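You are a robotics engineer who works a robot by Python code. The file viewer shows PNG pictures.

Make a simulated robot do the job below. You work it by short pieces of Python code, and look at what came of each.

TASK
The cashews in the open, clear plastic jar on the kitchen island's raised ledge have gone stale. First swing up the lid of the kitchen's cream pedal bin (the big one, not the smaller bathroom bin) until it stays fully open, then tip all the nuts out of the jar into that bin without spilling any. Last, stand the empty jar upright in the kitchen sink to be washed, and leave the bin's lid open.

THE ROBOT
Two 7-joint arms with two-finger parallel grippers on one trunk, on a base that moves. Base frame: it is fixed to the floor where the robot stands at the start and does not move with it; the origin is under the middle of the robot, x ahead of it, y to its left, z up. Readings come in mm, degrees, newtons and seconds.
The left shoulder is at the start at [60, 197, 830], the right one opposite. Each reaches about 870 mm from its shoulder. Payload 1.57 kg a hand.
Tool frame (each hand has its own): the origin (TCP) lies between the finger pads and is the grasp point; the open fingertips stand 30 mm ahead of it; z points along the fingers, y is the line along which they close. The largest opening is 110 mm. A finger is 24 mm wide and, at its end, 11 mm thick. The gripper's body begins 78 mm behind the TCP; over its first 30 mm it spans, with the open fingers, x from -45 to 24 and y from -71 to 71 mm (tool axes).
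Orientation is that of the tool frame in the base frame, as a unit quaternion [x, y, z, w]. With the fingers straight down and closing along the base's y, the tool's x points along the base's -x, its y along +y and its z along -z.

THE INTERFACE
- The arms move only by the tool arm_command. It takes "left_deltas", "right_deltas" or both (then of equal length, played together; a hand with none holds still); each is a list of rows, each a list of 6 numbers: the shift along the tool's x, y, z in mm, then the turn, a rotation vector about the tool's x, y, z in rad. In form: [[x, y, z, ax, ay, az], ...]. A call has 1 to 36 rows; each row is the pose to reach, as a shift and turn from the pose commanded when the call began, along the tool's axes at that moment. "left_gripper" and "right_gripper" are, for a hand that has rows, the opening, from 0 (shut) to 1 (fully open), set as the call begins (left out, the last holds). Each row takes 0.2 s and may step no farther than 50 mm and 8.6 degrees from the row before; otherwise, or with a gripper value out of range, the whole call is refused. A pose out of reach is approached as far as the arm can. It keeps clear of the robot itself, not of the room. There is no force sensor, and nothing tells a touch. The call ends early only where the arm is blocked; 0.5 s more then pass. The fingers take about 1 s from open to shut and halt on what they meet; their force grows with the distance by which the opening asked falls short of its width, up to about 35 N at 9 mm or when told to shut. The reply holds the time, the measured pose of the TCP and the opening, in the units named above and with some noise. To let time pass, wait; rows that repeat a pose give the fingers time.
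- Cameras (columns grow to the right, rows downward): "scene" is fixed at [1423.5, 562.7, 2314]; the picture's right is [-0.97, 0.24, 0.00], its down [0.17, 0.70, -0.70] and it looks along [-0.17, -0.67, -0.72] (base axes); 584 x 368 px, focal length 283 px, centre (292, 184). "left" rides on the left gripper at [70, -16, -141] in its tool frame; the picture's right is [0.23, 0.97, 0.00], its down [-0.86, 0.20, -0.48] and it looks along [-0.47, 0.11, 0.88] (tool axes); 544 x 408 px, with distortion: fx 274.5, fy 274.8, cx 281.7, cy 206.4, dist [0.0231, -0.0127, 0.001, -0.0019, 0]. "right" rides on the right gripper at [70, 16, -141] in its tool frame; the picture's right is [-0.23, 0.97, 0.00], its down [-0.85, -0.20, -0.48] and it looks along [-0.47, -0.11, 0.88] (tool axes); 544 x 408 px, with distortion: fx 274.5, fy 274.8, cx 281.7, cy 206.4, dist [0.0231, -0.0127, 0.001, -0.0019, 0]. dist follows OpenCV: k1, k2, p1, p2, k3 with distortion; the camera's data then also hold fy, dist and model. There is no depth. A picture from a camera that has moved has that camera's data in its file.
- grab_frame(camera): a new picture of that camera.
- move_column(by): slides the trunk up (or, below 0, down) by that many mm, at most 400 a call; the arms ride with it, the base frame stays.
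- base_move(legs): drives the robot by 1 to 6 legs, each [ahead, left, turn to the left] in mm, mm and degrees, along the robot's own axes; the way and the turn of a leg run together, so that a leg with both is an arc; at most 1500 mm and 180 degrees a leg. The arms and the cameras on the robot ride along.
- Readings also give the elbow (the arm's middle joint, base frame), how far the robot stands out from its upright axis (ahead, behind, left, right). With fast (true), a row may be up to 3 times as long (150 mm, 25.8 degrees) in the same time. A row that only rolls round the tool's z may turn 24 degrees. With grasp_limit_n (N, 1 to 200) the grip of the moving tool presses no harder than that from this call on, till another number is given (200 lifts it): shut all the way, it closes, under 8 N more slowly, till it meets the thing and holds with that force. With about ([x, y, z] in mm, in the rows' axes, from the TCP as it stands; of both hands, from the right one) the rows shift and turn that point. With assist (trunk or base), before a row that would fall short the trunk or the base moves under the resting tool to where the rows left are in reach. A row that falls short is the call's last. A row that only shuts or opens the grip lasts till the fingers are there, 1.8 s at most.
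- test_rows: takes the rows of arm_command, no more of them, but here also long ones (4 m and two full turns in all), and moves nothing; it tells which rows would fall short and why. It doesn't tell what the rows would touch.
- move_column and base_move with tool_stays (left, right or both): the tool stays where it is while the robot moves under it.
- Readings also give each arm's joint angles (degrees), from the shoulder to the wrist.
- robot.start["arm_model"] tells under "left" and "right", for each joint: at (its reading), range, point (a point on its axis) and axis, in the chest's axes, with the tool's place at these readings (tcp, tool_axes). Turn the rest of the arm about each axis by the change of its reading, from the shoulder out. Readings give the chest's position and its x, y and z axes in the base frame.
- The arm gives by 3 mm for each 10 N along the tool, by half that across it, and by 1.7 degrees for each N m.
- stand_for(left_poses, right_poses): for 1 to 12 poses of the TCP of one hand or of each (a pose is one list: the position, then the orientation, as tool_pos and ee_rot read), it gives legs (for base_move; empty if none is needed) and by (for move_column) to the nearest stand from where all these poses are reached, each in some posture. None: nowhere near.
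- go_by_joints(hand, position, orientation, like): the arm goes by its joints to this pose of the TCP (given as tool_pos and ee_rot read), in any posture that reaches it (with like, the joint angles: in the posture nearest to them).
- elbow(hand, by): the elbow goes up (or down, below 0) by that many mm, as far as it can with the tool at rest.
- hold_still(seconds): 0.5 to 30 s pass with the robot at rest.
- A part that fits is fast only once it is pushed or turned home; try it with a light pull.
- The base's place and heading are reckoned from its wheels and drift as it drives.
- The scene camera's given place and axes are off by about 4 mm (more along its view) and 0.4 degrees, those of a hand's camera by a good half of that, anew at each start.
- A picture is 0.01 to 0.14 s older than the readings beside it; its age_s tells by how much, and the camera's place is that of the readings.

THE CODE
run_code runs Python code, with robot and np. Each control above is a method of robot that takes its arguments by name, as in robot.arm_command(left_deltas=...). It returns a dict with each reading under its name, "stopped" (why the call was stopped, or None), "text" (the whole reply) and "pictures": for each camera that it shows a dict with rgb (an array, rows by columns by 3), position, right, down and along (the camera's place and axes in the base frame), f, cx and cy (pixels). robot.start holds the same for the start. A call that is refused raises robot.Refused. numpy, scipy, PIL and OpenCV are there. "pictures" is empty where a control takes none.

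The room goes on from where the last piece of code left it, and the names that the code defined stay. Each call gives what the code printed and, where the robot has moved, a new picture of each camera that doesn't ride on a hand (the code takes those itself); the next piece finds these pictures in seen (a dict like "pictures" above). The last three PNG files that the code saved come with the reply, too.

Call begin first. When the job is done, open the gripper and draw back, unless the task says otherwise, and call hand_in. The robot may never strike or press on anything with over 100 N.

Request:
begin()

```text
The code runs in /workdir/runs/start0.
t: 0.0
left_tool_pos: [483.8, 144.2, 762.8]
left_ee_rot: [0.0, 1.0, 0.0, 0.0]
left_gripper_width: 109.8
left_joint angles: [-7.8, 18.7, -0.8, 97.7, 0.3, 63.5, 6.9]
left_elbow: [193.1, 180.7, 1110.6]
right_tool_pos: [395.2, -214.3, 822.2]
right_ee_rot: [0.0, 1.0, 0.0, 0.0]
right_gripper_width: 109.9
right_joint angles: [3.1, -0.7, 0.2, 110.9, 0.0, 69.7, -2.8]
right_elbow: [91.4, -199.0, 1141.4]
trunk travel left (down, up): [-325.0, 665.0]
robot x, y, heading: [-1.4, 1.5, 0.2]
stands out: [530.0, 324.0, 299.0, 299.0]
chest position: [2.1, -0.7, 829.8]
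chest axes: [[1.0, 0.0, -0.0018], [0.0, 1.0, 0.0002], [0.0018, -0.0002, 1.0]]
at 0 s; pictures: scene
```

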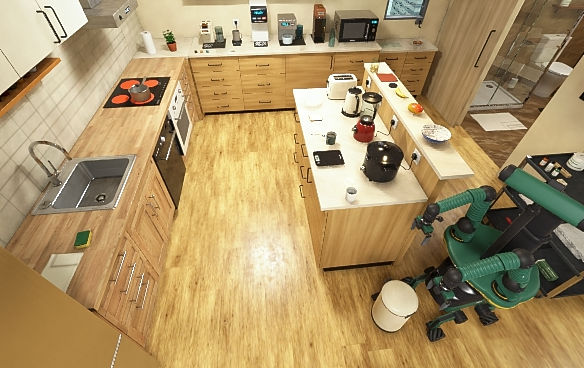

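```python
import numpy as np, cv2
from PIL import Image
print(robot.start.keys())
print(robot.start['arm_model'])
print(robot.start['text'])
def save(p,name,s=2):
    im=Image.fromarray(p['rgb']); im=im.resize((im.width*s,im.height*s),Image.LANCZOS); im.save(name)
for c in ['scene','left','right']:
    r=robot.grab_frame(camera=c)
    p=r['pictures'][c]
    print({k:v for k,v in p.items() if k!='rgb'})
    save(p,c+'.png',3 if c=='scene' else 2)
```

```text
dict_keys(['stopped', 'text', 't', 'left_tool_pos', 'left_ee_rot', 'left_gripper_width', 'left_joint angles', 'left_elbow', 'right_tool_pos', 'right_ee_rot', 'right_gripper_width', 'right_joint angles', 'right_elbow', 'trunk travel left (down, up)', 'robot x, y, heading', 'stands out', 'chest position', 'chest axes', 'pictures', 'arm_model'])
{'left': {'at': [-7.8, 18.74, -0.8, 97.69, 0.29, 63.51, 6.91], 'range': [[-129.0, 129.0], [-18.0, 155.0], [-147.0, 147.0], [2.0, 147.0], [-164.0, 164.0], [-115.0, 115.0], [-172.0, 172.0]], 'point': [[58.7, 197.3, -99.0], [58.5, 197.4, 1.0], [88.0, 193.3, 89.3], [190.2, 179.8, 284.0], [293.9, 167.0, 271.9], [481.1, 144.3, 178.7], [481.3, 144.3, 108.7]], 'axis': [[-0.0018, 0.0002, 1.0], [0.1358, 0.9907, 0.0], [-0.3165, 0.0434, -0.9476], [0.1226, 0.9924, 0.0045], [-0.8898, 0.1079, 0.4434], [0.1204, 0.9927, 0.0], [-0.0029, 0.0003, 1.0]], 'slides': [False, False, False, False, False, False, False], 'tcp': [481.8, 144.3, -64.3], 'tool_axes': [[-1.0, 0.0, -0.0029], [0.0, 1.0, -0.0003], [0.0029, -0.0003, -1.0]]}, 'right': {'at': [3.08, -0.65, 0.24, 110.87, -0.04, 69.74, -2.82], 'range': [[-129.0, 129.0], [-18.0, 155.0], [-147.0, 147.0], [2.0, 147.0], [-164.0, 164.0], [-115.0, 115.0], [-172.0, 172.0]], 'point': [[58.7, -197.0, -98.9], [58.5, -197.0, 1.1], [57.3, -196.9, 94.3], [89.8, -198.5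, 312.2], [194.9, -203.7, 311.5], [392.2, -213.5, 239.1], [392.4, -213.6, 169.1]], 'axis': [[0.0018, -0.0002, -1.0], [0.0537, 0.9986, -0.0001], [-0.0132, 0.0008, 0.9999], [0.0494, 0.9988, -0.0002], [0.9379, -0.0465, -0.3438], [0.0492, 0.9988, -0.0008], [0.0026, -0.001, -1.0]], 'slides': [False, False, False, False, False, False, False], 'tcp': [392.8, -213.7, -3.9], 'tool_axes': [[-1.0, -0.0001, -0.0026], [-0.0001, 1.0, -0.001], [0.0026, -0.001, -1.0]]}}
t: 0.0
left_tool_pos: [483.8, 144.2, 762.8]
left_ee_rot: [0.0, 1.0, 0.0, 0.0]
left_gripper_width: 109.8
left_joint angles: [-7.8, 18.7, -0.8, 97.7, 0.3, 63.5, 6.9]
left_elbow: [193.1, 180.7, 1110.6]
right_tool_pos: [395.2, -214.3, 822.2]
right_ee_rot: [0.0, 1.0, 0.0, 0.0]
right_gripper_width: 109.9
right_joint angles: [3.1, -0.7, 0.2, 110.9, 0.0, 69.7, -2.8]
right_elbow: [91.4, -199.0, 1141.4]
trunk travel left (down, up): [-325.0, 665.0]
robot x, y, heading: [-1.4, 1.5, 0.2]
stands out: [530.0, 324.0, 299.0, 299.0]
chest position: [2.1, -0.7, 829.8]
chest axes: [[1.0, 0.0, -0.0018], [0.0, 1.0, 0.0002], [0.0018, -0.0002, 1.0]]
{'position': array([1423.5,  562.7, 2314. ]), 'right': array([-0.9707,  0.2404,  0.    ]), 'down': array([ 0.1728,  0.6978, -0.6951]), 'along': array([-0.1671, -0.6747, -0.7189]), 'f': 283.4, 'cx': 292.0, 'cy': 184.0, 'age_s': 0.041}
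{'position': array([413.9, 128.3, 902.4]), 'right': array([-2.287e-01,  9.736e-01,  2.000e-04]), 'down': array([0.8553, 0.2008, 0.4776]), 'along': array([ 0.465 ,  0.1094, -0.8785]), 'f': 274.5, 'cx': 281.7, 'cy': 206.4, 'fy': 274.8, 'dist': array([ 0.0231, -0.0127,  0.001 , -0.0019,  0.    ]), 'model': 'radial', 'age_s': 0.043}
{'position': array([ 324.6, -199.4,  963.2]), 'right': array([ 2.274e-01,  9.739e-01, -2.000e-04]), 'down': array([ 0.8556, -0.1996,  0.4777]), 'along': array([ 0.4651, -0.1087, -0.8786]), 'f': 274.5, 'cx': 281.7, 'cy': 206.4, 'fy': 274.8, 'dist': array([ 0.0231, -0.0127,  0.001 , -0.0019,  0.    ]), 'model': 'radial', 'age_s': 0.052}
at 0 s; pictures: scene.png, left.png, right.png
```

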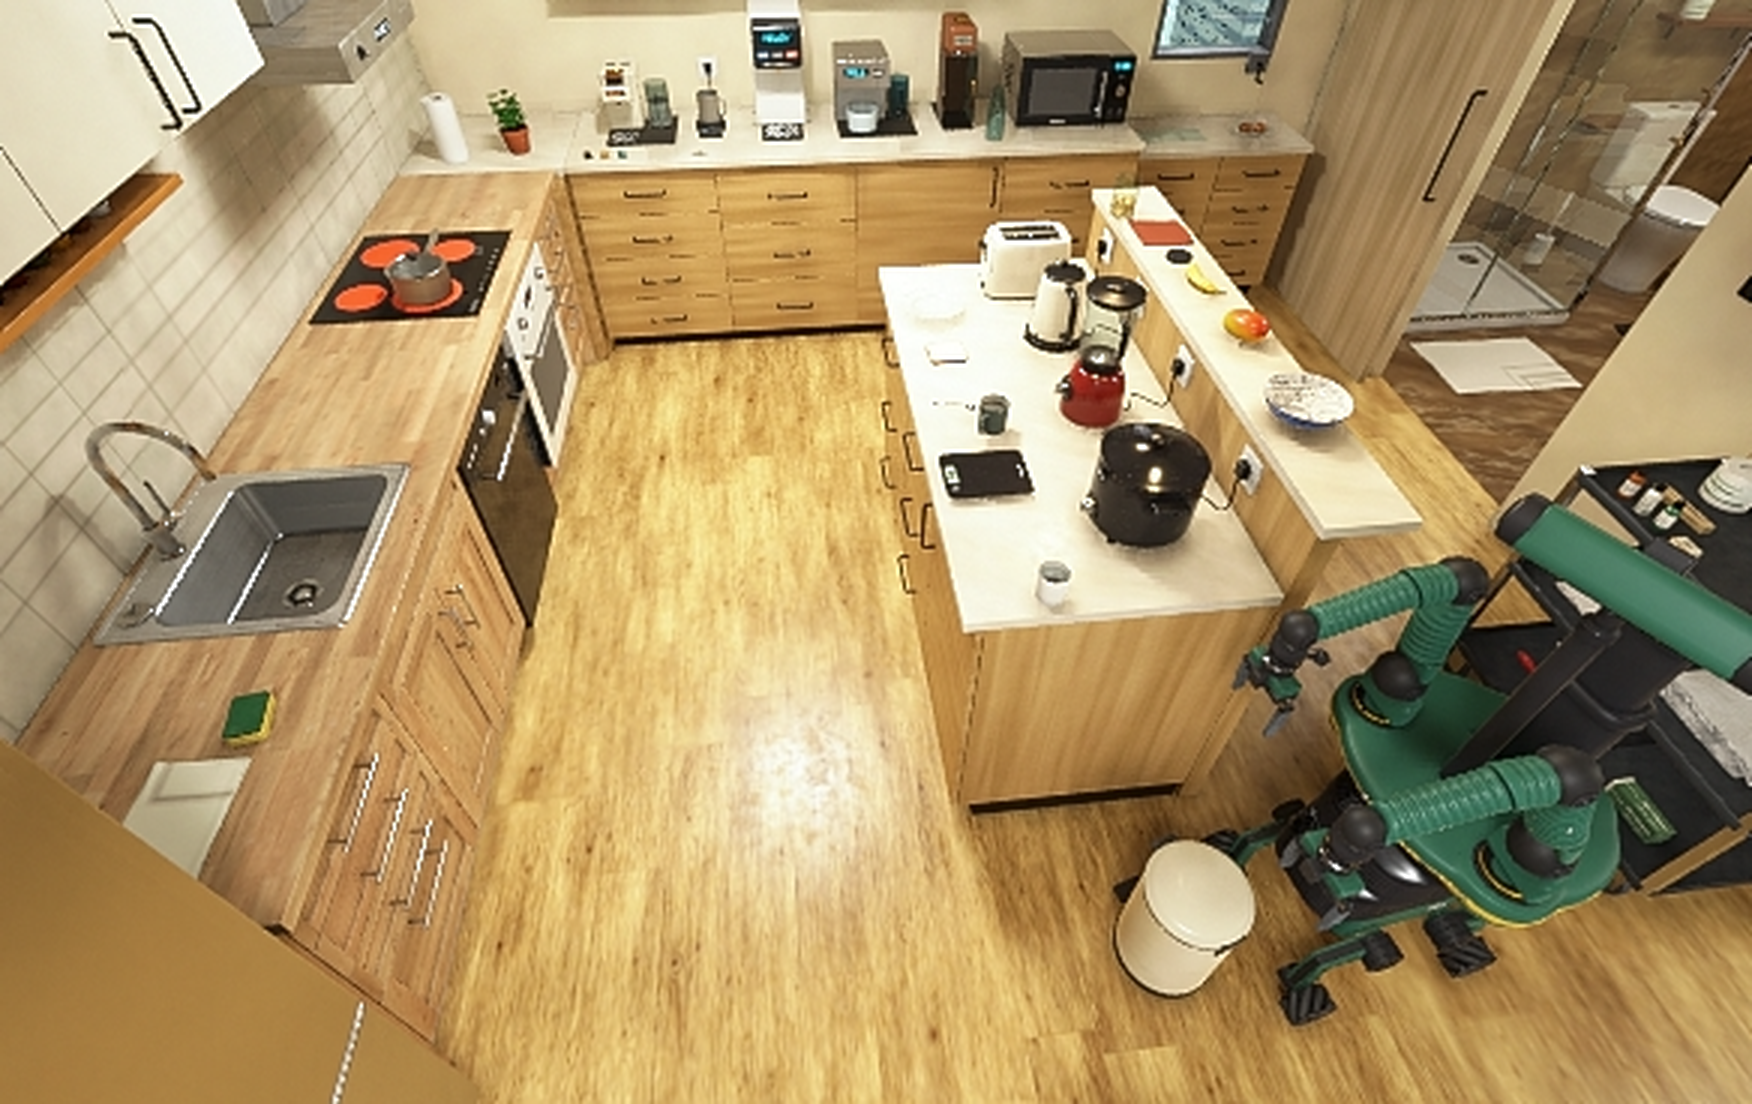

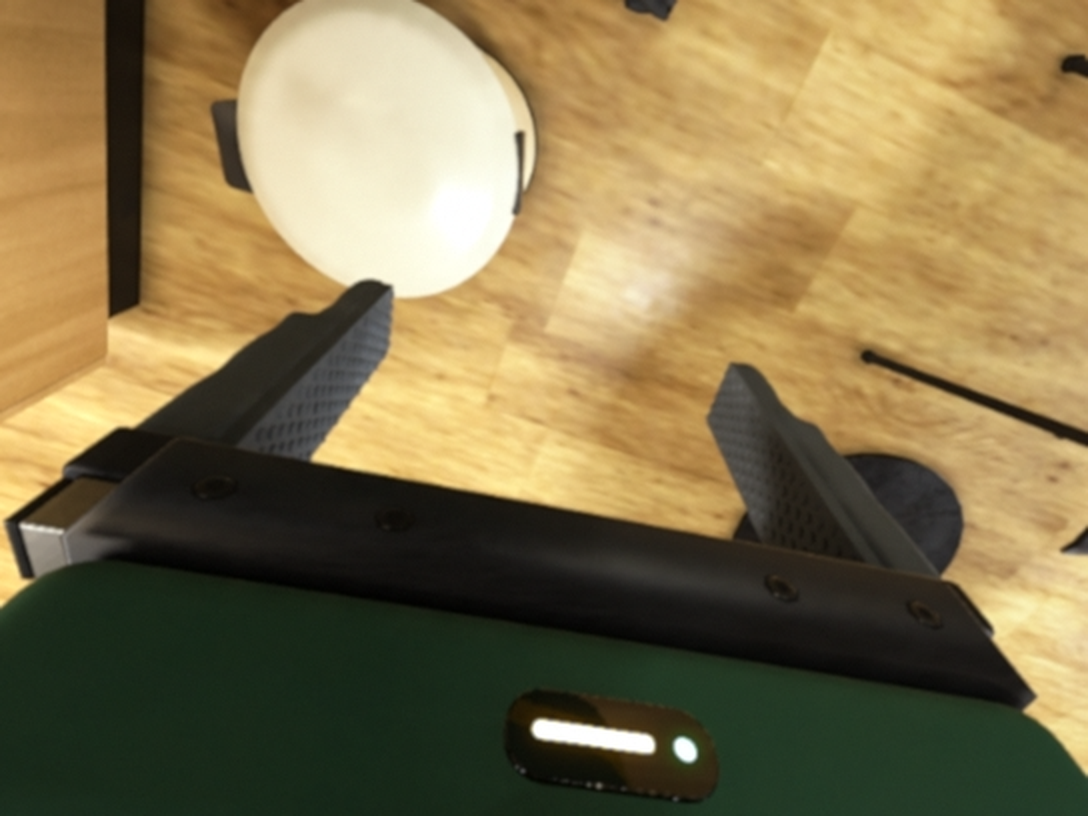

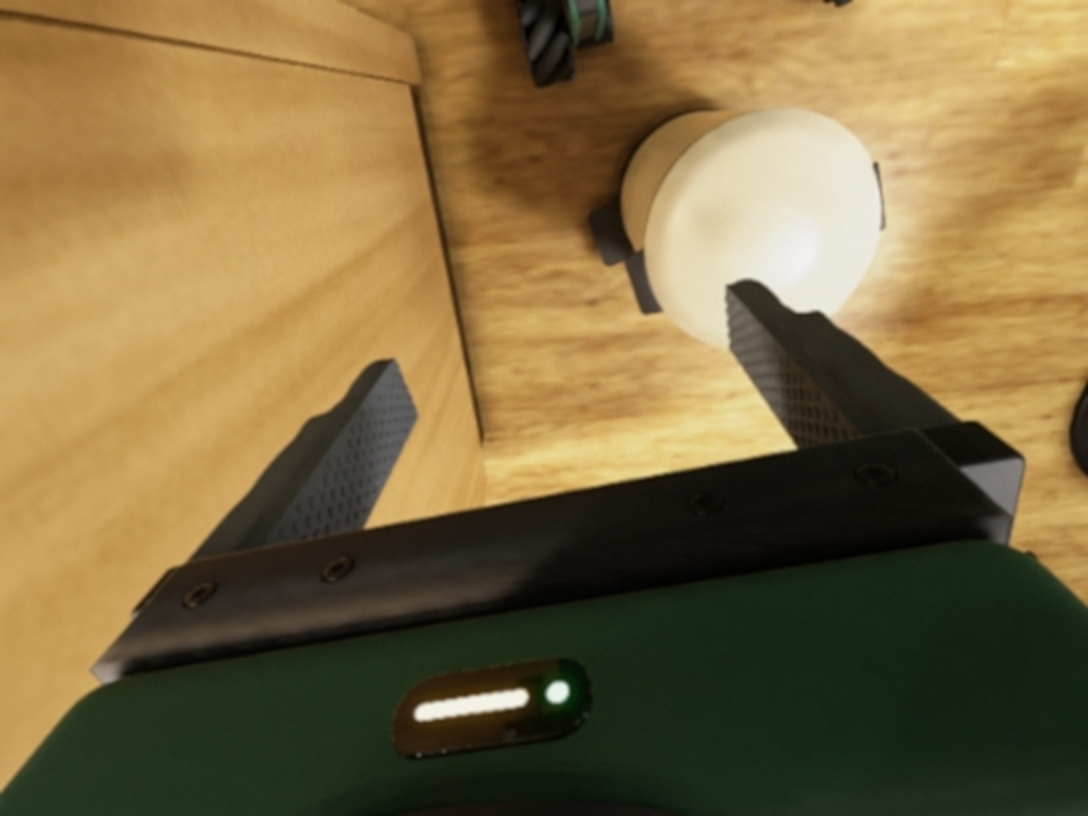

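```python
from scipy.spatial.transform import Rotation as R
np.set_printoptions(precision=1,suppress=True,linewidth=150)
def ray(p,u,v):
    if 'dist' in p and p['dist'] is not None:
        K=np.array([[p['f'],0,p['cx']],[0,p.get('fy',p['f']),p['cy']],[0,0,1]])
        x,y=cv2.undistortPoints(np.array([[[u,v]]],float),K,np.array(p['dist'],float))[0,0]
    else:
        x,y=(u-p['cx'])/p['f'],(v-p['cy'])/p['f']
    d=np.array(p['right'])*x+np.array(p['down'])*y+np.array(p['along'])
    return np.array(p['position'],float),d/np.linalg.norm(d)
def onz(p,u,v,z):
    o,d=ray(p,u,v); return o+d*(z-o[2])/d[2]
def tri(*obs):
    A=np.zeros((3,3));b=np.zeros(3);rs=[]
    for p,u,v in obs:
        o,d=ray(p,u,v);M=np.eye(3)-np.outer(d,d);A+=M;b+=M@o;rs.append((o,M))
    X=np.linalg.solve(A,b)
    return X,[float(np.linalg.norm(M@(X-o))) for o,M in rs]
def proj(p,X):
    X=np.atleast_2d(np.array(X,float))-np.array(p['position'])
    c=np.stack([X@p['right'],X@p['down'],X@p['along']],1)
    K=np.array([[p['f'],0,p['cx']],[0,p.get('fy',p['f']),p['cy']],[0,0,1]])
    dist=np.array(p['dist'],float) if 'dist' in p else np.zeros(5)
    return cv2.projectPoints(c,np.zeros(3),np.zeros(3),K,dist)[0][:,0,:]
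def grab(c): 
    return robot.grab_frame(camera=c)['pictures'][c]
def crop(p,name,x0,y0,x1,y1,s=6):
    im=Image.fromarray(p['rgb']).crop((x0,y0,x1,y1)); im=im.resize((im.width*s,im.height*s),Image.BICUBIC); im.save(name)
S0,L0,R0=grab('scene'),grab('left'),grab('right')
# bin
print('hinge a',tri((L0,520/2,131/2),(R0,877/2,164/2)))
print('hinge b',tri((L0,517/2,213/2),(R0,884/2,228/2)))
print('tab a',tri((L0,212/2,103/2),(R0,626/2,262/2)))
print('tab b',tri((L0,228/2,185/2),(R0,644/2,313/2)))
for n,(u,v),z in [('isl bottom L',(970,812),0),('isl bottom R',(1182,795),0),('isl top NL',(965,632),900),('isl top NR',(1283,598),900),('isl top FL',(880,268),900),
   ('ledge NL',(1322,533),1100),('ledge NR',(1422,521),1100),('ledge FL',(1092,190),1100),('ledge FR',(1155,186),1100),('jar',(1123,215),1100),
   ('sink1',(410,465),900),('sink2',(345,625),900),('sink3',(95,645),900),('sink4',(205,477),900),('counter floor',(527,640),0),('counter floor2',(440,1040),0),
   ('back floor',(615,345),0),('back floor',(880,332),0),('cab',(1255,285),0),('cab2',(1375,380),0),('wall',(1495,497),0),('cart',(1640,893),0)]:
    print(n,onz(S0,u/3,v/3,z))
crop(S0,'c1.png',340,40,480,190,7)
crop(S0,'c2.png',430,100,584,340,5)
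```

```text
hinge a (array([437.6,  94.6, 363.3]), [1.5999388335382034, 1.5999388335381521])
hinge b (array([504. , 104.9, 361.3]), [0.641964917319202, 0.6419649173192288])
tab a (array([ 477.3, -165. ,  358.9]), [0.7487214328481324, 0.7487214328482213])
tab b (array([ 540.5, -155.3,  358.4]), [0.8381829882531951, 0.8381829882528858])
isl bottom L [ 873.  -517.3    0. ]
isl bottom R [ 245.6 -417.6    0. ]
isl top NL [ 968.4 -489.9  900. ]
isl top NR [ 260.1 -412.7  900. ]
isl top FL [  757.1 -2071.4   900. ]
ledge NL [ 249.5 -411.1 1100. ]
ledge NR [  28.8 -392.6 1100. ]
ledge FL [   24.8 -2051.5  1100. ]
ledge FR [ -196.5 -2029.8  1100. ]
jar [    6.3 -1850.8  1100. ]
sink1 [ 2181.5 -1353.6   900. ]
sink2 [2248.  -826.5  900. ]
sink3 [2746.  -894.5  900. ]
sink4 [ 2678.8 -1428.4   900. ]
counter floor [ 2152.8 -1488.9     0. ]
counter floor2 [2313.3 -260.     0. ]
back floor [ 1797.4 -3303.6     0. ]
back floor [  494.6 -3104.      0. ]
cab [-1599.9 -3073.6     0. ]
cab2 [-1664.8 -2137.4     0. ]
wall [-1615.2 -1308.      0. ]
cart [-826.4  148.     0. ]
at 0 s; pictures: c1.png, c2.png
```

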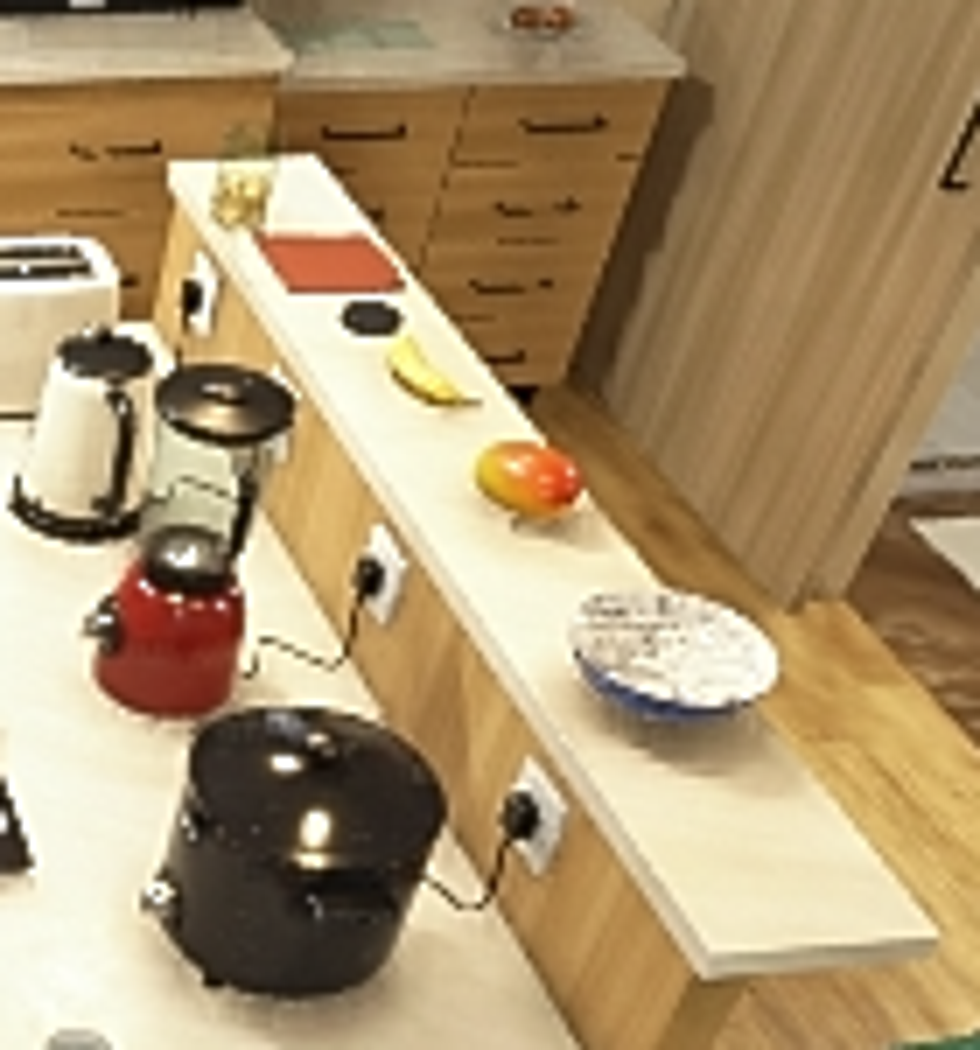

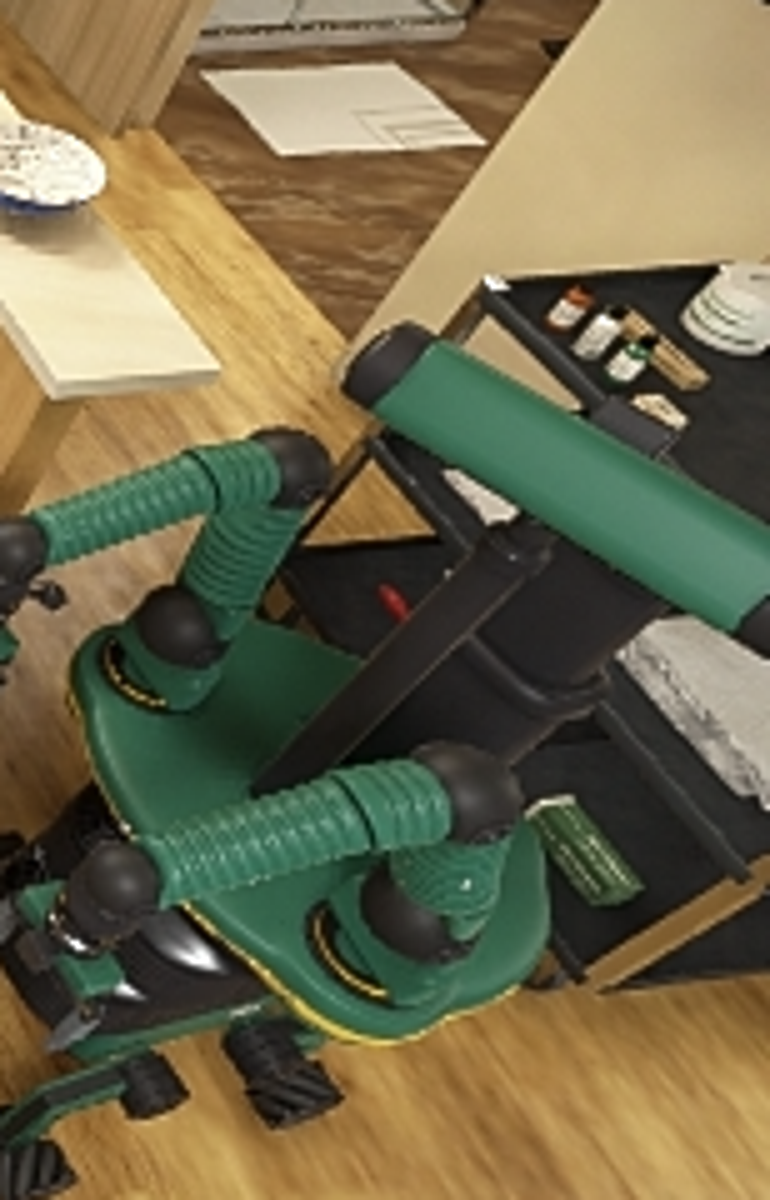

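```python
from scipy.spatial.transform import Slerp
st=dict(robot.start)
def upd(r):
    for k,v in r.items():
        if k not in('pictures',): st[k]=v
    if r.get('stopped'): print('STOPPED:',r['stopped'])
    return r
def pose(h): return np.array(st[h+'_tool_pos'],float),R.from_quat(st[h+'_ee_rot'])
def show(hs=('left','right')):
    for h in hs:
        p,r=pose(h); M=r.as_matrix()
        print(h,'p',p,'x',np.round(M[:,0],3).tolist(),'y',np.round(M[:,1],3).tolist(),'z',np.round(M[:,2],3).tolist(),'w',st[h+'_gripper_width'],'\n   q',st[h+'_joint angles'],'elb',st[h+'_elbow'])
    print('t',st['t'],'base',st['robot x, y, heading'],'chest',st['chest position'],'out',st['stands out'],'trunk',st['trunk travel left (down, up)'])
def ori(z,x=None,y=None):
    z=np.array(z,float);z/=np.linalg.norm(z)
    if x is not None:
        x=np.array(x,float);x-=z*(x@z);x/=np.linalg.norm(x);y=np.cross(z,x)
    else:
        y=np.array(y,float);y-=z*(y@z);y/=np.linalg.norm(y);x=np.cross(y,z)
    return R.from_matrix(np.stack([x,y,z],1))
def interp(p0,r0,p1,r1,step=30,astep=6):
    d=np.linalg.norm(np.array(p1)-p0);rv=(r0.inv()*r1).as_rotvec();a=np.degrees(np.linalg.norm(rv))
    n=max(1,int(np.ceil(max(d/step,a/astep))))
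    return [(p0+(np.array(p1)-p0)*i/n, r0*R.from_rotvec(rv*i/n)) for i in range(1,n+1)]
def rows_of(h,poses):
    p0,r0=pose(h)
    return [list(map(float,np.r_[r0.inv().apply(np.array(p)-p0),(r0.inv()*r).as_rotvec()])) for p,r in poses]
def play(h,poses,grip=None,**kw):
    r=None
    for i in range(0,len(poses),36):
        a={h+'_deltas':rows_of(h,poses[i:i+36])}
        if grip is not None: a[h+'_gripper']=grip
        r=upd(robot.arm_command(**a,**kw))
        if r.get('stopped'): print(r['text']); break
    return r
def path(h,wps,step=30,astep=6):
    p,r=pose(h);out=[]
    for p1,r1 in wps:
        if r1 is None: r1=r
        if p1 is None: p1=p
        out+=interp(p,r,np.array(p1,float),r1,step,astep);p,r=np.array(p1,float),r1
    return out
def go(h,p=None,r=None,step=30,astep=6,grip=None,**kw):
    return play(h,path(h,[(p,r)],step,astep),grip,**kw)
def test(h,wps):
    r=robot.test_rows(**{h+'_deltas':rows_of(h,wps)}); print(r['text']); return r
def grip(h,v,**kw):
    return upd(robot.arm_command(**{h+'_deltas':[[0]*6],h+'_gripper':v},**kw))
def column(by): return upd(robot.move_column(by=by))
def look(c,name=None,s=2):
    p=grab(c); save(p,name or c+'.png',s); return p
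r1=ori([0.25,0.25,-1],x=[-1,-0.15,0])
test('right',[([430,-230,560],r1)])
```

```text
every row is in reach
at 0 s; pictures: scene
```

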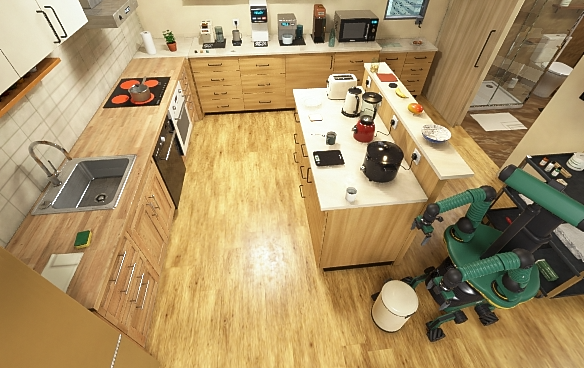

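```python
r1=ori([0.1,0.2,-1],x=[-1,-0.15,0])
go('right',[490,-200,520],r1)
show()
R1=look('right')
```

```text
left p [483.7 144.3 763. ] x [-1.0, 0.0, 0.002] y [0.0, 1.0, 0.0] z [-0.002, 0.0, -1.0] w 109.8 
   q [-7.8, 18.6, -0.8, 97.8, 0.3, 63.6, 6.9] elb [193.1, 180.7, 1110.6]
right p [ 490.1 -199.3  521.4] x [-0.984, -0.126, -0.126] y [-0.147, 0.974, 0.175] z [0.1, 0.19, -0.977] w 109.9 
   q [14.4, 45.0, 9.1, 110.2, 14.7, 21.6, -29.7] elb [294.9, -254.6, 1026.7]
t 3.3 base [-1.4, 1.5, 0.2] chest [2.5, -0.8, 829.8] out [530.0, 324.0, 299.0, 307.0] trunk [-325.0, 665.0]
at 3 s; pictures: scene, right.png
```

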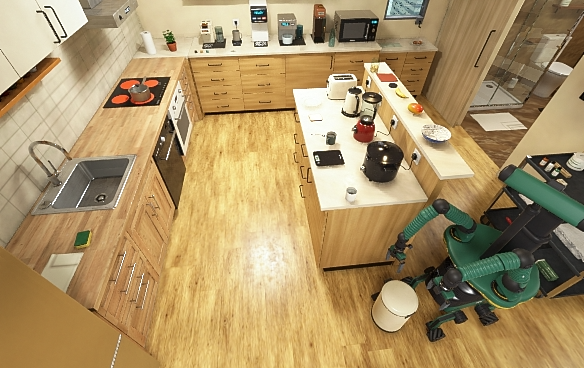

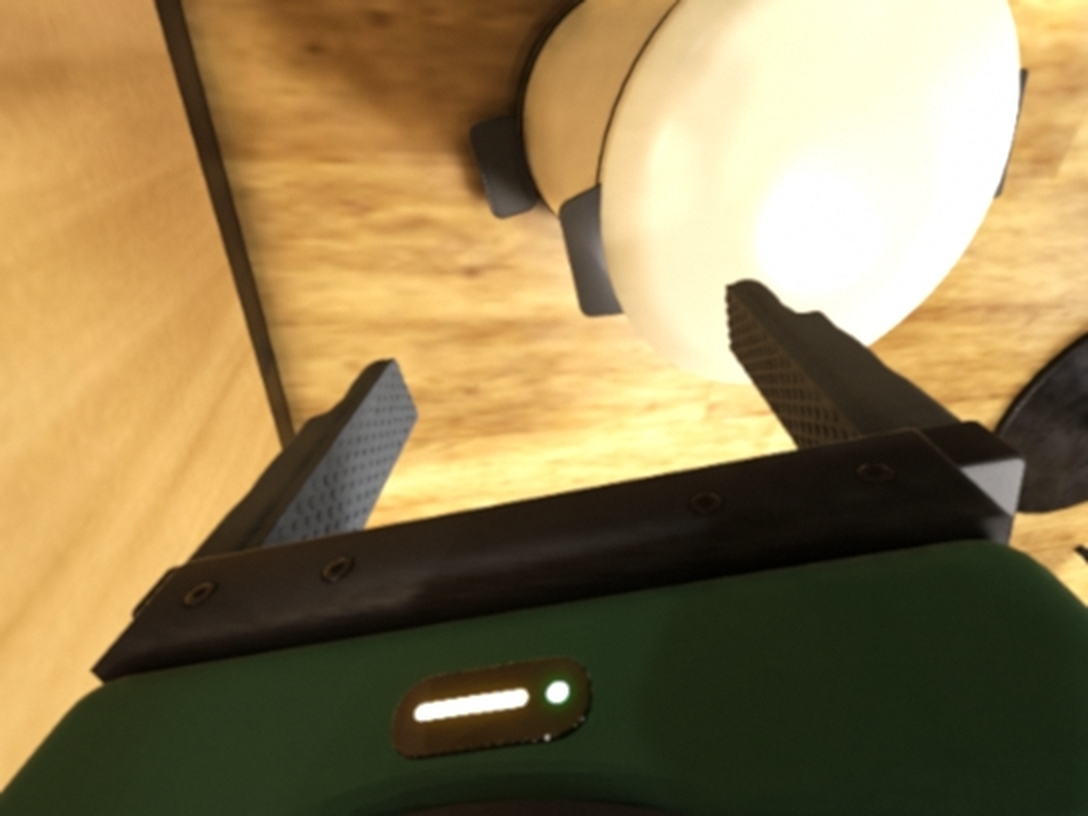

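```python
for nm,o in [('tab near outer',((R1,562/2,206/2),(R0,626/2,262/2),(L0,212/2,103/2))),('tab far outer',((R1,584/2,315/2),(R0,644/2,313/2),(L0,228/2,185/2))),
             ('hinge a',((R1,1024/2,71/2),(L0,520/2,131/2),(R0,877/2,164/2)))]:
    print(nm,tri(*o))
print(onz(R1,600/2,184/2,360),onz(R1,623/2,313/2,360),onz(R1,602/2,250/2,360),onz(R1,571/2,258/2,360))
A=np.array([0.988,0.153,0]);A/=np.linalg.norm(A);N=np.array([A[1],-A[0],0]);Z=np.array([0,0,1.])
def tool_bin(t):  # t: tilt from straight down toward hinge (deg)
    t=np.radians(t); return ori(-Z*np.cos(t)-N*np.sin(t),x=N*np.cos(t)-Z*np.sin(t))
T=np.array([507,-150,360.])
r2=tool_bin(35)
p2=T+N*50+Z*70
test('right',[(p2,r2)])
```

```text
tab near outer (array([ 477.2, -165.7,  357.2]), [1.0911212406874782, 1.428594700049004, 0.3797849570132433])
tab far outer (array([ 541.2, -156.6,  355.1]), [1.2872710289193046, 1.7081610606920996, 1.0263693875612465])
hinge a (array([438.2,  95. , 358.5]), [1.1674183322547187, 2.031317831292489, 2.1553530210416687])
[ 467.2 -146.   360. ] [ 541.1 -135.1  360. ] [ 501.6 -146.4  360. ] [ 503.5 -164.1  360. ]
every row is in reach
at 3 s; pictures: scene
```

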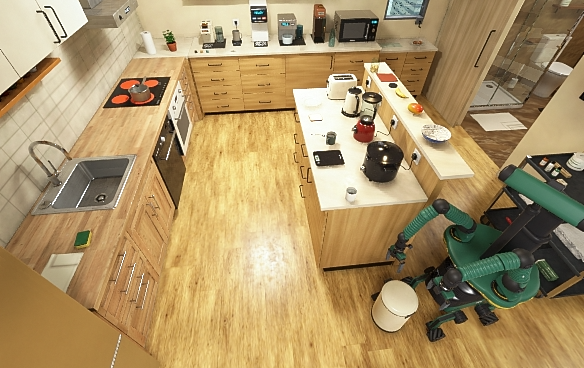

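```python
go('right',[505,-190,500],tool_bin(15))
show(['right'])
R2=look('right','r2.png')
if st['right_elbow'][1]>-300:
    go('right',p2,r2)
    show(['right'])
    R3=look('right','r3.png')
```

```text
right p [ 504.8 -191.5  501.5] x [0.146, -0.954, -0.263] y [-0.989, -0.151, -0.002] z [-0.038, 0.26, -0.965] w 109.9 
   q [29.2, 58.2, 29.7, 96.6, -18.4, 35.7, -94.4] elb [309.1, -315.8, 970.5]
t 7.0 base [-1.4, 1.5, 0.2] chest [0.8, -0.9, 829.4] out [581.0, 324.0, 299.0, 389.0] trunk [-325.0, 665.0]
at 7 s; pictures: scene, r2.png
```

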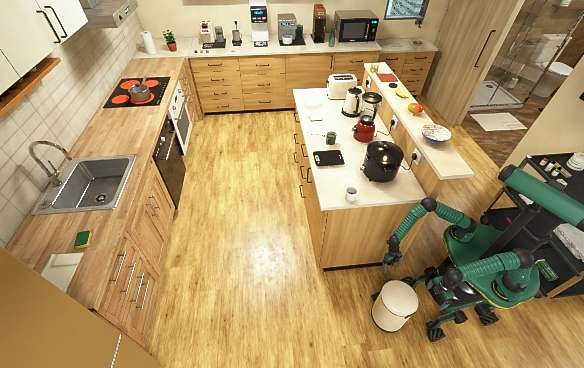

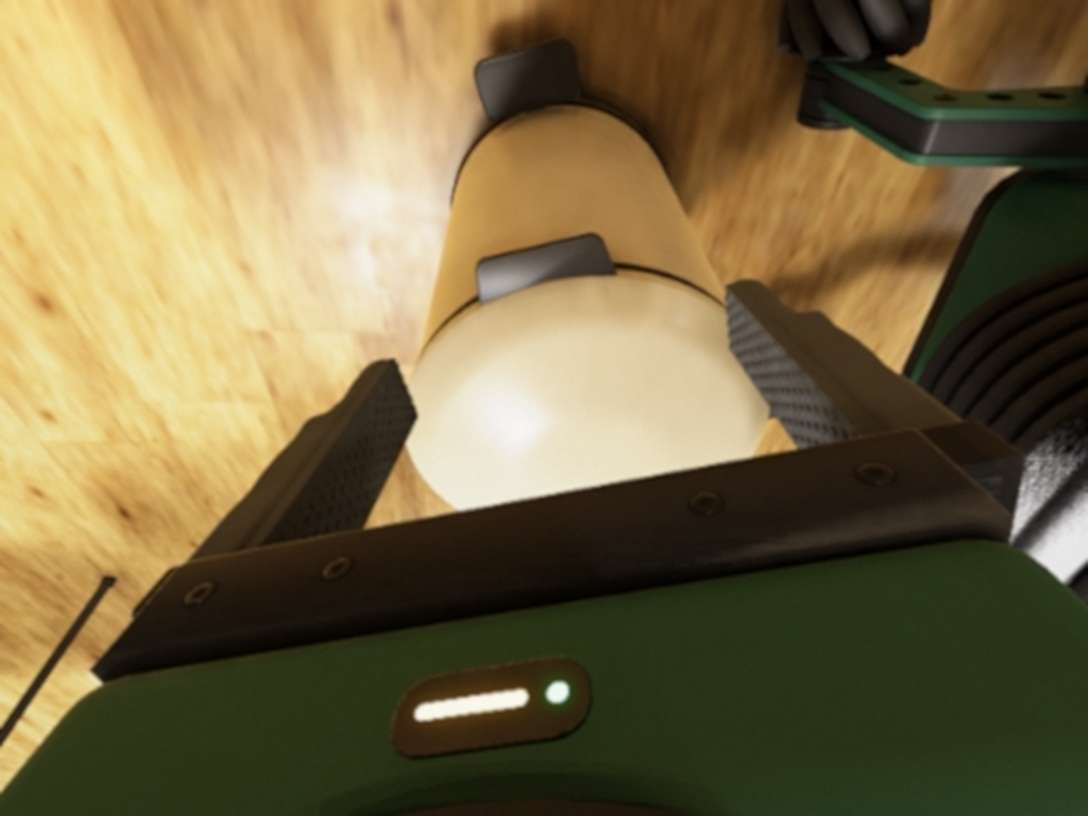

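```python
go('right',[505,-190,560],tool_bin(5))
rl=ori([0.0,-0.25,-1],x=[-0.15,1,0])
pl=[470,150,500]
test('left',[(pl,rl)])
go('left',[480,170,640],ori([0,-0.1,-1],x=[-0.7,0.7,0]))
go('left',pl,rl)
show()
L1=look('left')
crop(R2,'c1.png',220,100,330,170,9)
```

```text
every row is in reach
left p [469.8 149.2 500. ] x [-0.144, 0.959, -0.242] y [0.99, 0.139, -0.034] z [0.001, -0.245, -0.97] w 109.8 
   q [19.3, 51.0, 21.4, 108.7, -6.0, 23.5, -81.5] elb [311.5, 270.1, 1001.9]
right p [ 506.6 -189.   559.1] x [0.149, -0.984, -0.095] y [-0.989, -0.15, 0.006] z [-0.02, 0.093, -0.995] w 109.9 
   q [21.2, 46.0, 25.4, 101.3, -20.7, 38.6, -84.8] elb [295.3, -271.5, 1023.0]
t 11.9 base [-1.4, 1.5, 0.2] chest [3.3, -0.0, 829.4] out [579.0, 324.0, 334.0, 335.0] trunk [-325.0, 665.0]
at 12 s; pictures: scene, left.png, c1.png
```

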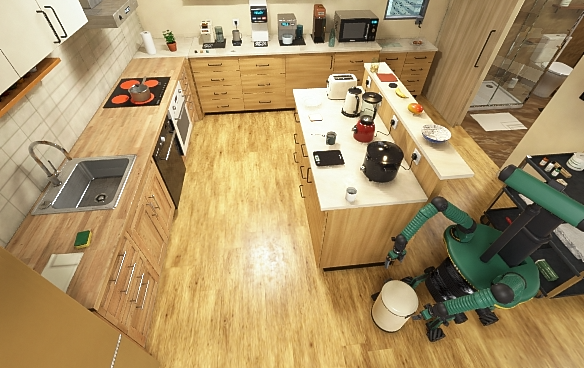

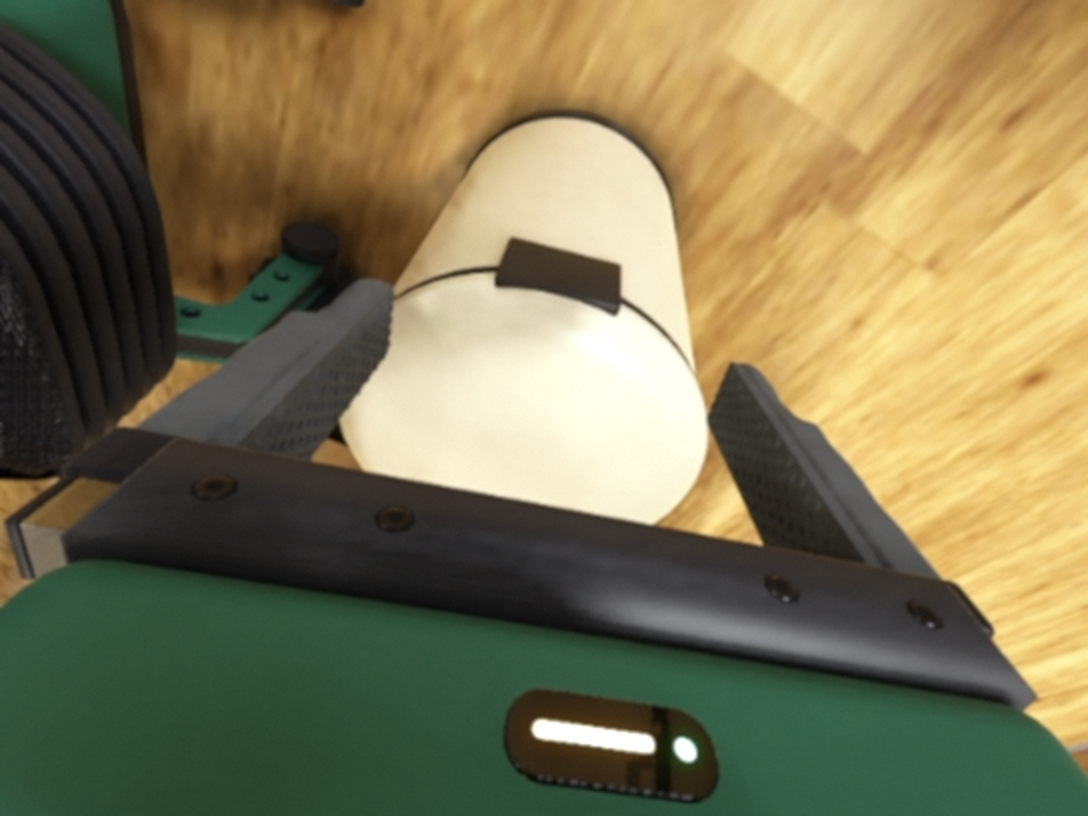

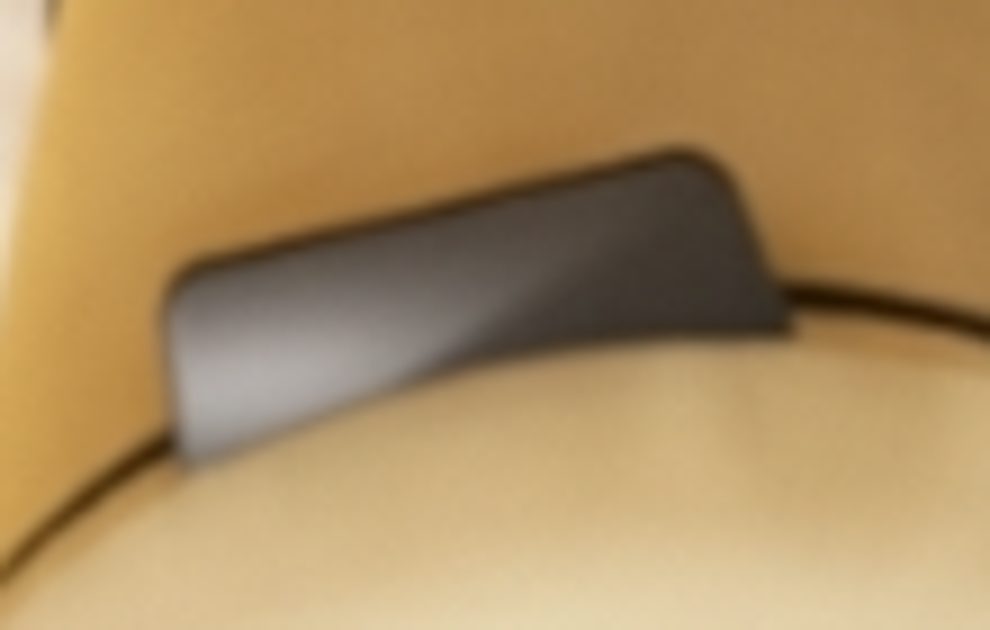

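```python
print('hinge a',tri((L1,496/2,285/2),(R1,1024/2,71/2),(L0,520/2,131/2),(R0,877/2,164/2)))
print('hinge b',tri((L1,617/2,312/2),(L0,517/2,213/2),(R0,884/2,228/2)))
c=lambda x,y:(220+x/9-0.5,100+y/9-0.5)
print('tab root near',tri((R2,*c(792,335)),(R1,600/2,184/2)))
print('tab root far',tri((R2,*c(183,468)),(R1,623/2,313/2)))
print('tab out near',tri((R2,*c(712,160)),(R1,562/2,206/2),(L0,212/2,103/2)))
print('tab out far',tri((R2,*c(178,285)),(R1,584/2,315/2),(L0,228/2,185/2)))
# hinge block lower corners on plane through the hinge
H0=np.array([471,100,360.])
def onplane(p,u,v,P,n):
    o,d=ray(p,u,v); return o+d*((P-o)@n)/(d@n)
for uv in [(512,238),(621,265),(496,285),(617,312),(440,276),(660,322)]:
    print(uv,onplane(L1,uv[0]/2,uv[1]/2,H0,N))
```

```text
hinge a (array([438.8,  93.8, 360.6]), [2.723660975133134, 1.8113575778290505, 2.8522457568826587, 1.71503682289945])
hinge b (array([504.7, 104.7, 362.2]), [1.679709859611646, 1.4659257314882836, 0.3959618117221344])
tab root near (array([ 469.3, -143.6,  350.9]), [0.07715118022078528, 0.07715118022079372])
tab root far (array([ 545.3, -132.5,  350.6]), [0.24500719635199036, 0.24500719635194868])
tab out near (array([ 477.7, -167. ,  353.3]), [1.2450567074459298, 1.452774304204091, 0.8466753068203036])
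tab out far (array([ 541.7, -158. ,  353.2]), [0.7910294447298103, 0.5973943271800886, 0.8427677917758657])
(512, 238) [440.7  95.3 308.9]
(621, 265) [507.6 105.7 309.3]
(496, 285) [441.2  95.4 365.9]
(617, 312) [505.9 105.4 364.2]
(440, 276) [413.2  91.  370. ]
(660, 322) [529.6 109.1 364. ]
at 12 s; pictures: none, as the robot has not moved
```

```python
print('disc',onz(L0,850/2,520/2,20),onz(L0,960/2,520/2,20),'leg',onz(L0,868/2,357/2,0),onz(L0,1070/2,65/2,0),onz(L0,1075/2,545/2,0))
print('caster',onz(L1,308/2,243/2,80),onz(R2,825/2,100/2,60),onz(R2,790/2,20/2,60))
go('left',[480,200,760],ori([0,0,-1],x=[-0.7,0.7,0]))
# camera upright when tool x is up
rA=ori([0.7,0.7,-0.9],x=[-0.7,-0.7,-1])
go('left',[480,330,800],ori([0.3,0.1,-1],x=[-1,0,0]))
go('left',[480,420,850],rA)
show(['left'])
L2=look('left','l2.png')
```

```text
disc [988.7 863.8  20. ] [ 936.9 1080.2   20. ] leg [658.9 739.5   0. ] [195.4 801.   -0. ] [ 952.6 1378.4    0. ]
caster [ 235.  -111.3   80. ] [ 235.7 -135.6   60. ] [ 282.3 -200.4   60. ]
left p [480.  418.6 849.6] x [-0.473, -0.474, -0.743] y [-0.704, 0.71, -0.005] z [0.53, 0.521, -0.669] w 109.8 
   q [19.1, -2.7, 1.0, 123.3, -54.4, 23.9, 70.6] elb [80.4, 202.6, 1144.1]
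t 19.0 base [-1.4, 1.5, 0.2] chest [2.7, 0.1, 829.3] out [579.0, 324.0, 487.0, 335.0] trunk [-325.0, 665.0]
at 19 s; pictures: scene, l2.png
```

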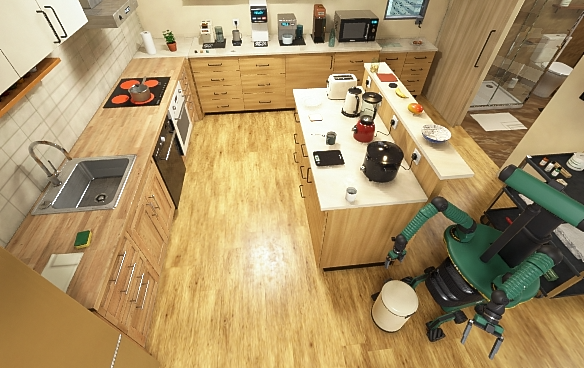

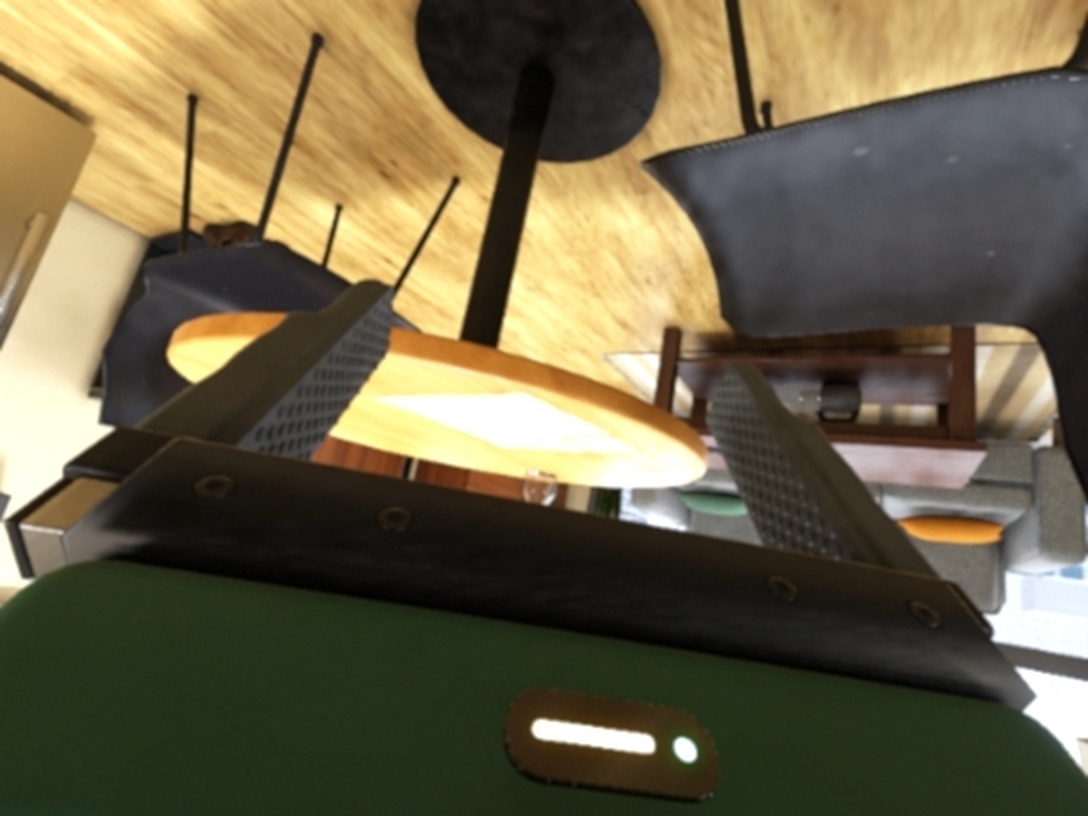

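```python
def yawori(yaw,down):  # tool pointing at yaw, 'down' degrees below horizontal, camera underneath/behind
    y=np.radians(yaw);d=np.radians(down)
    h=np.array([np.cos(y),np.sin(y),0])
    return ori(h*np.cos(d)-Z*np.sin(d),x=-h*np.sin(d)-Z*np.cos(d))
def save180(p,name,s=2):
    im=Image.fromarray(p['rgb']).rotate(180); im=im.resize((im.width*s,im.height*s),Image.LANCZOS); im.save(name)
go('left',[520,330,1100],yawori(15,55))
L3=look('left','l3.png')
go('left',[250,600,1100],yawori(85,55))
L4=look('left','l4.png')
go('left',[-150,560,1100],yawori(135,55))
L5=look('left','l5.png')
show(['left'])
```

```text
left p [-150.   560.  1102.3] x [0.58, -0.582, -0.57] y [-0.708, -0.706, 0.001] z [-0.403, 0.403, -0.822] w 109.8 
   q [49.6, -5.5, -56.3, 68.1, -20.3, 83.4, 24.7] elb [32.6, 208.6, 1139.6]
t 28.2 base [-1.4, 1.5, 0.2] chest [0.4, 0.4, 828.3] out [579.0, 325.0, 625.0, 335.0] trunk [-325.0, 665.0]
at 28 s; pictures: scene, l3.png, l4.png, l5.png
```

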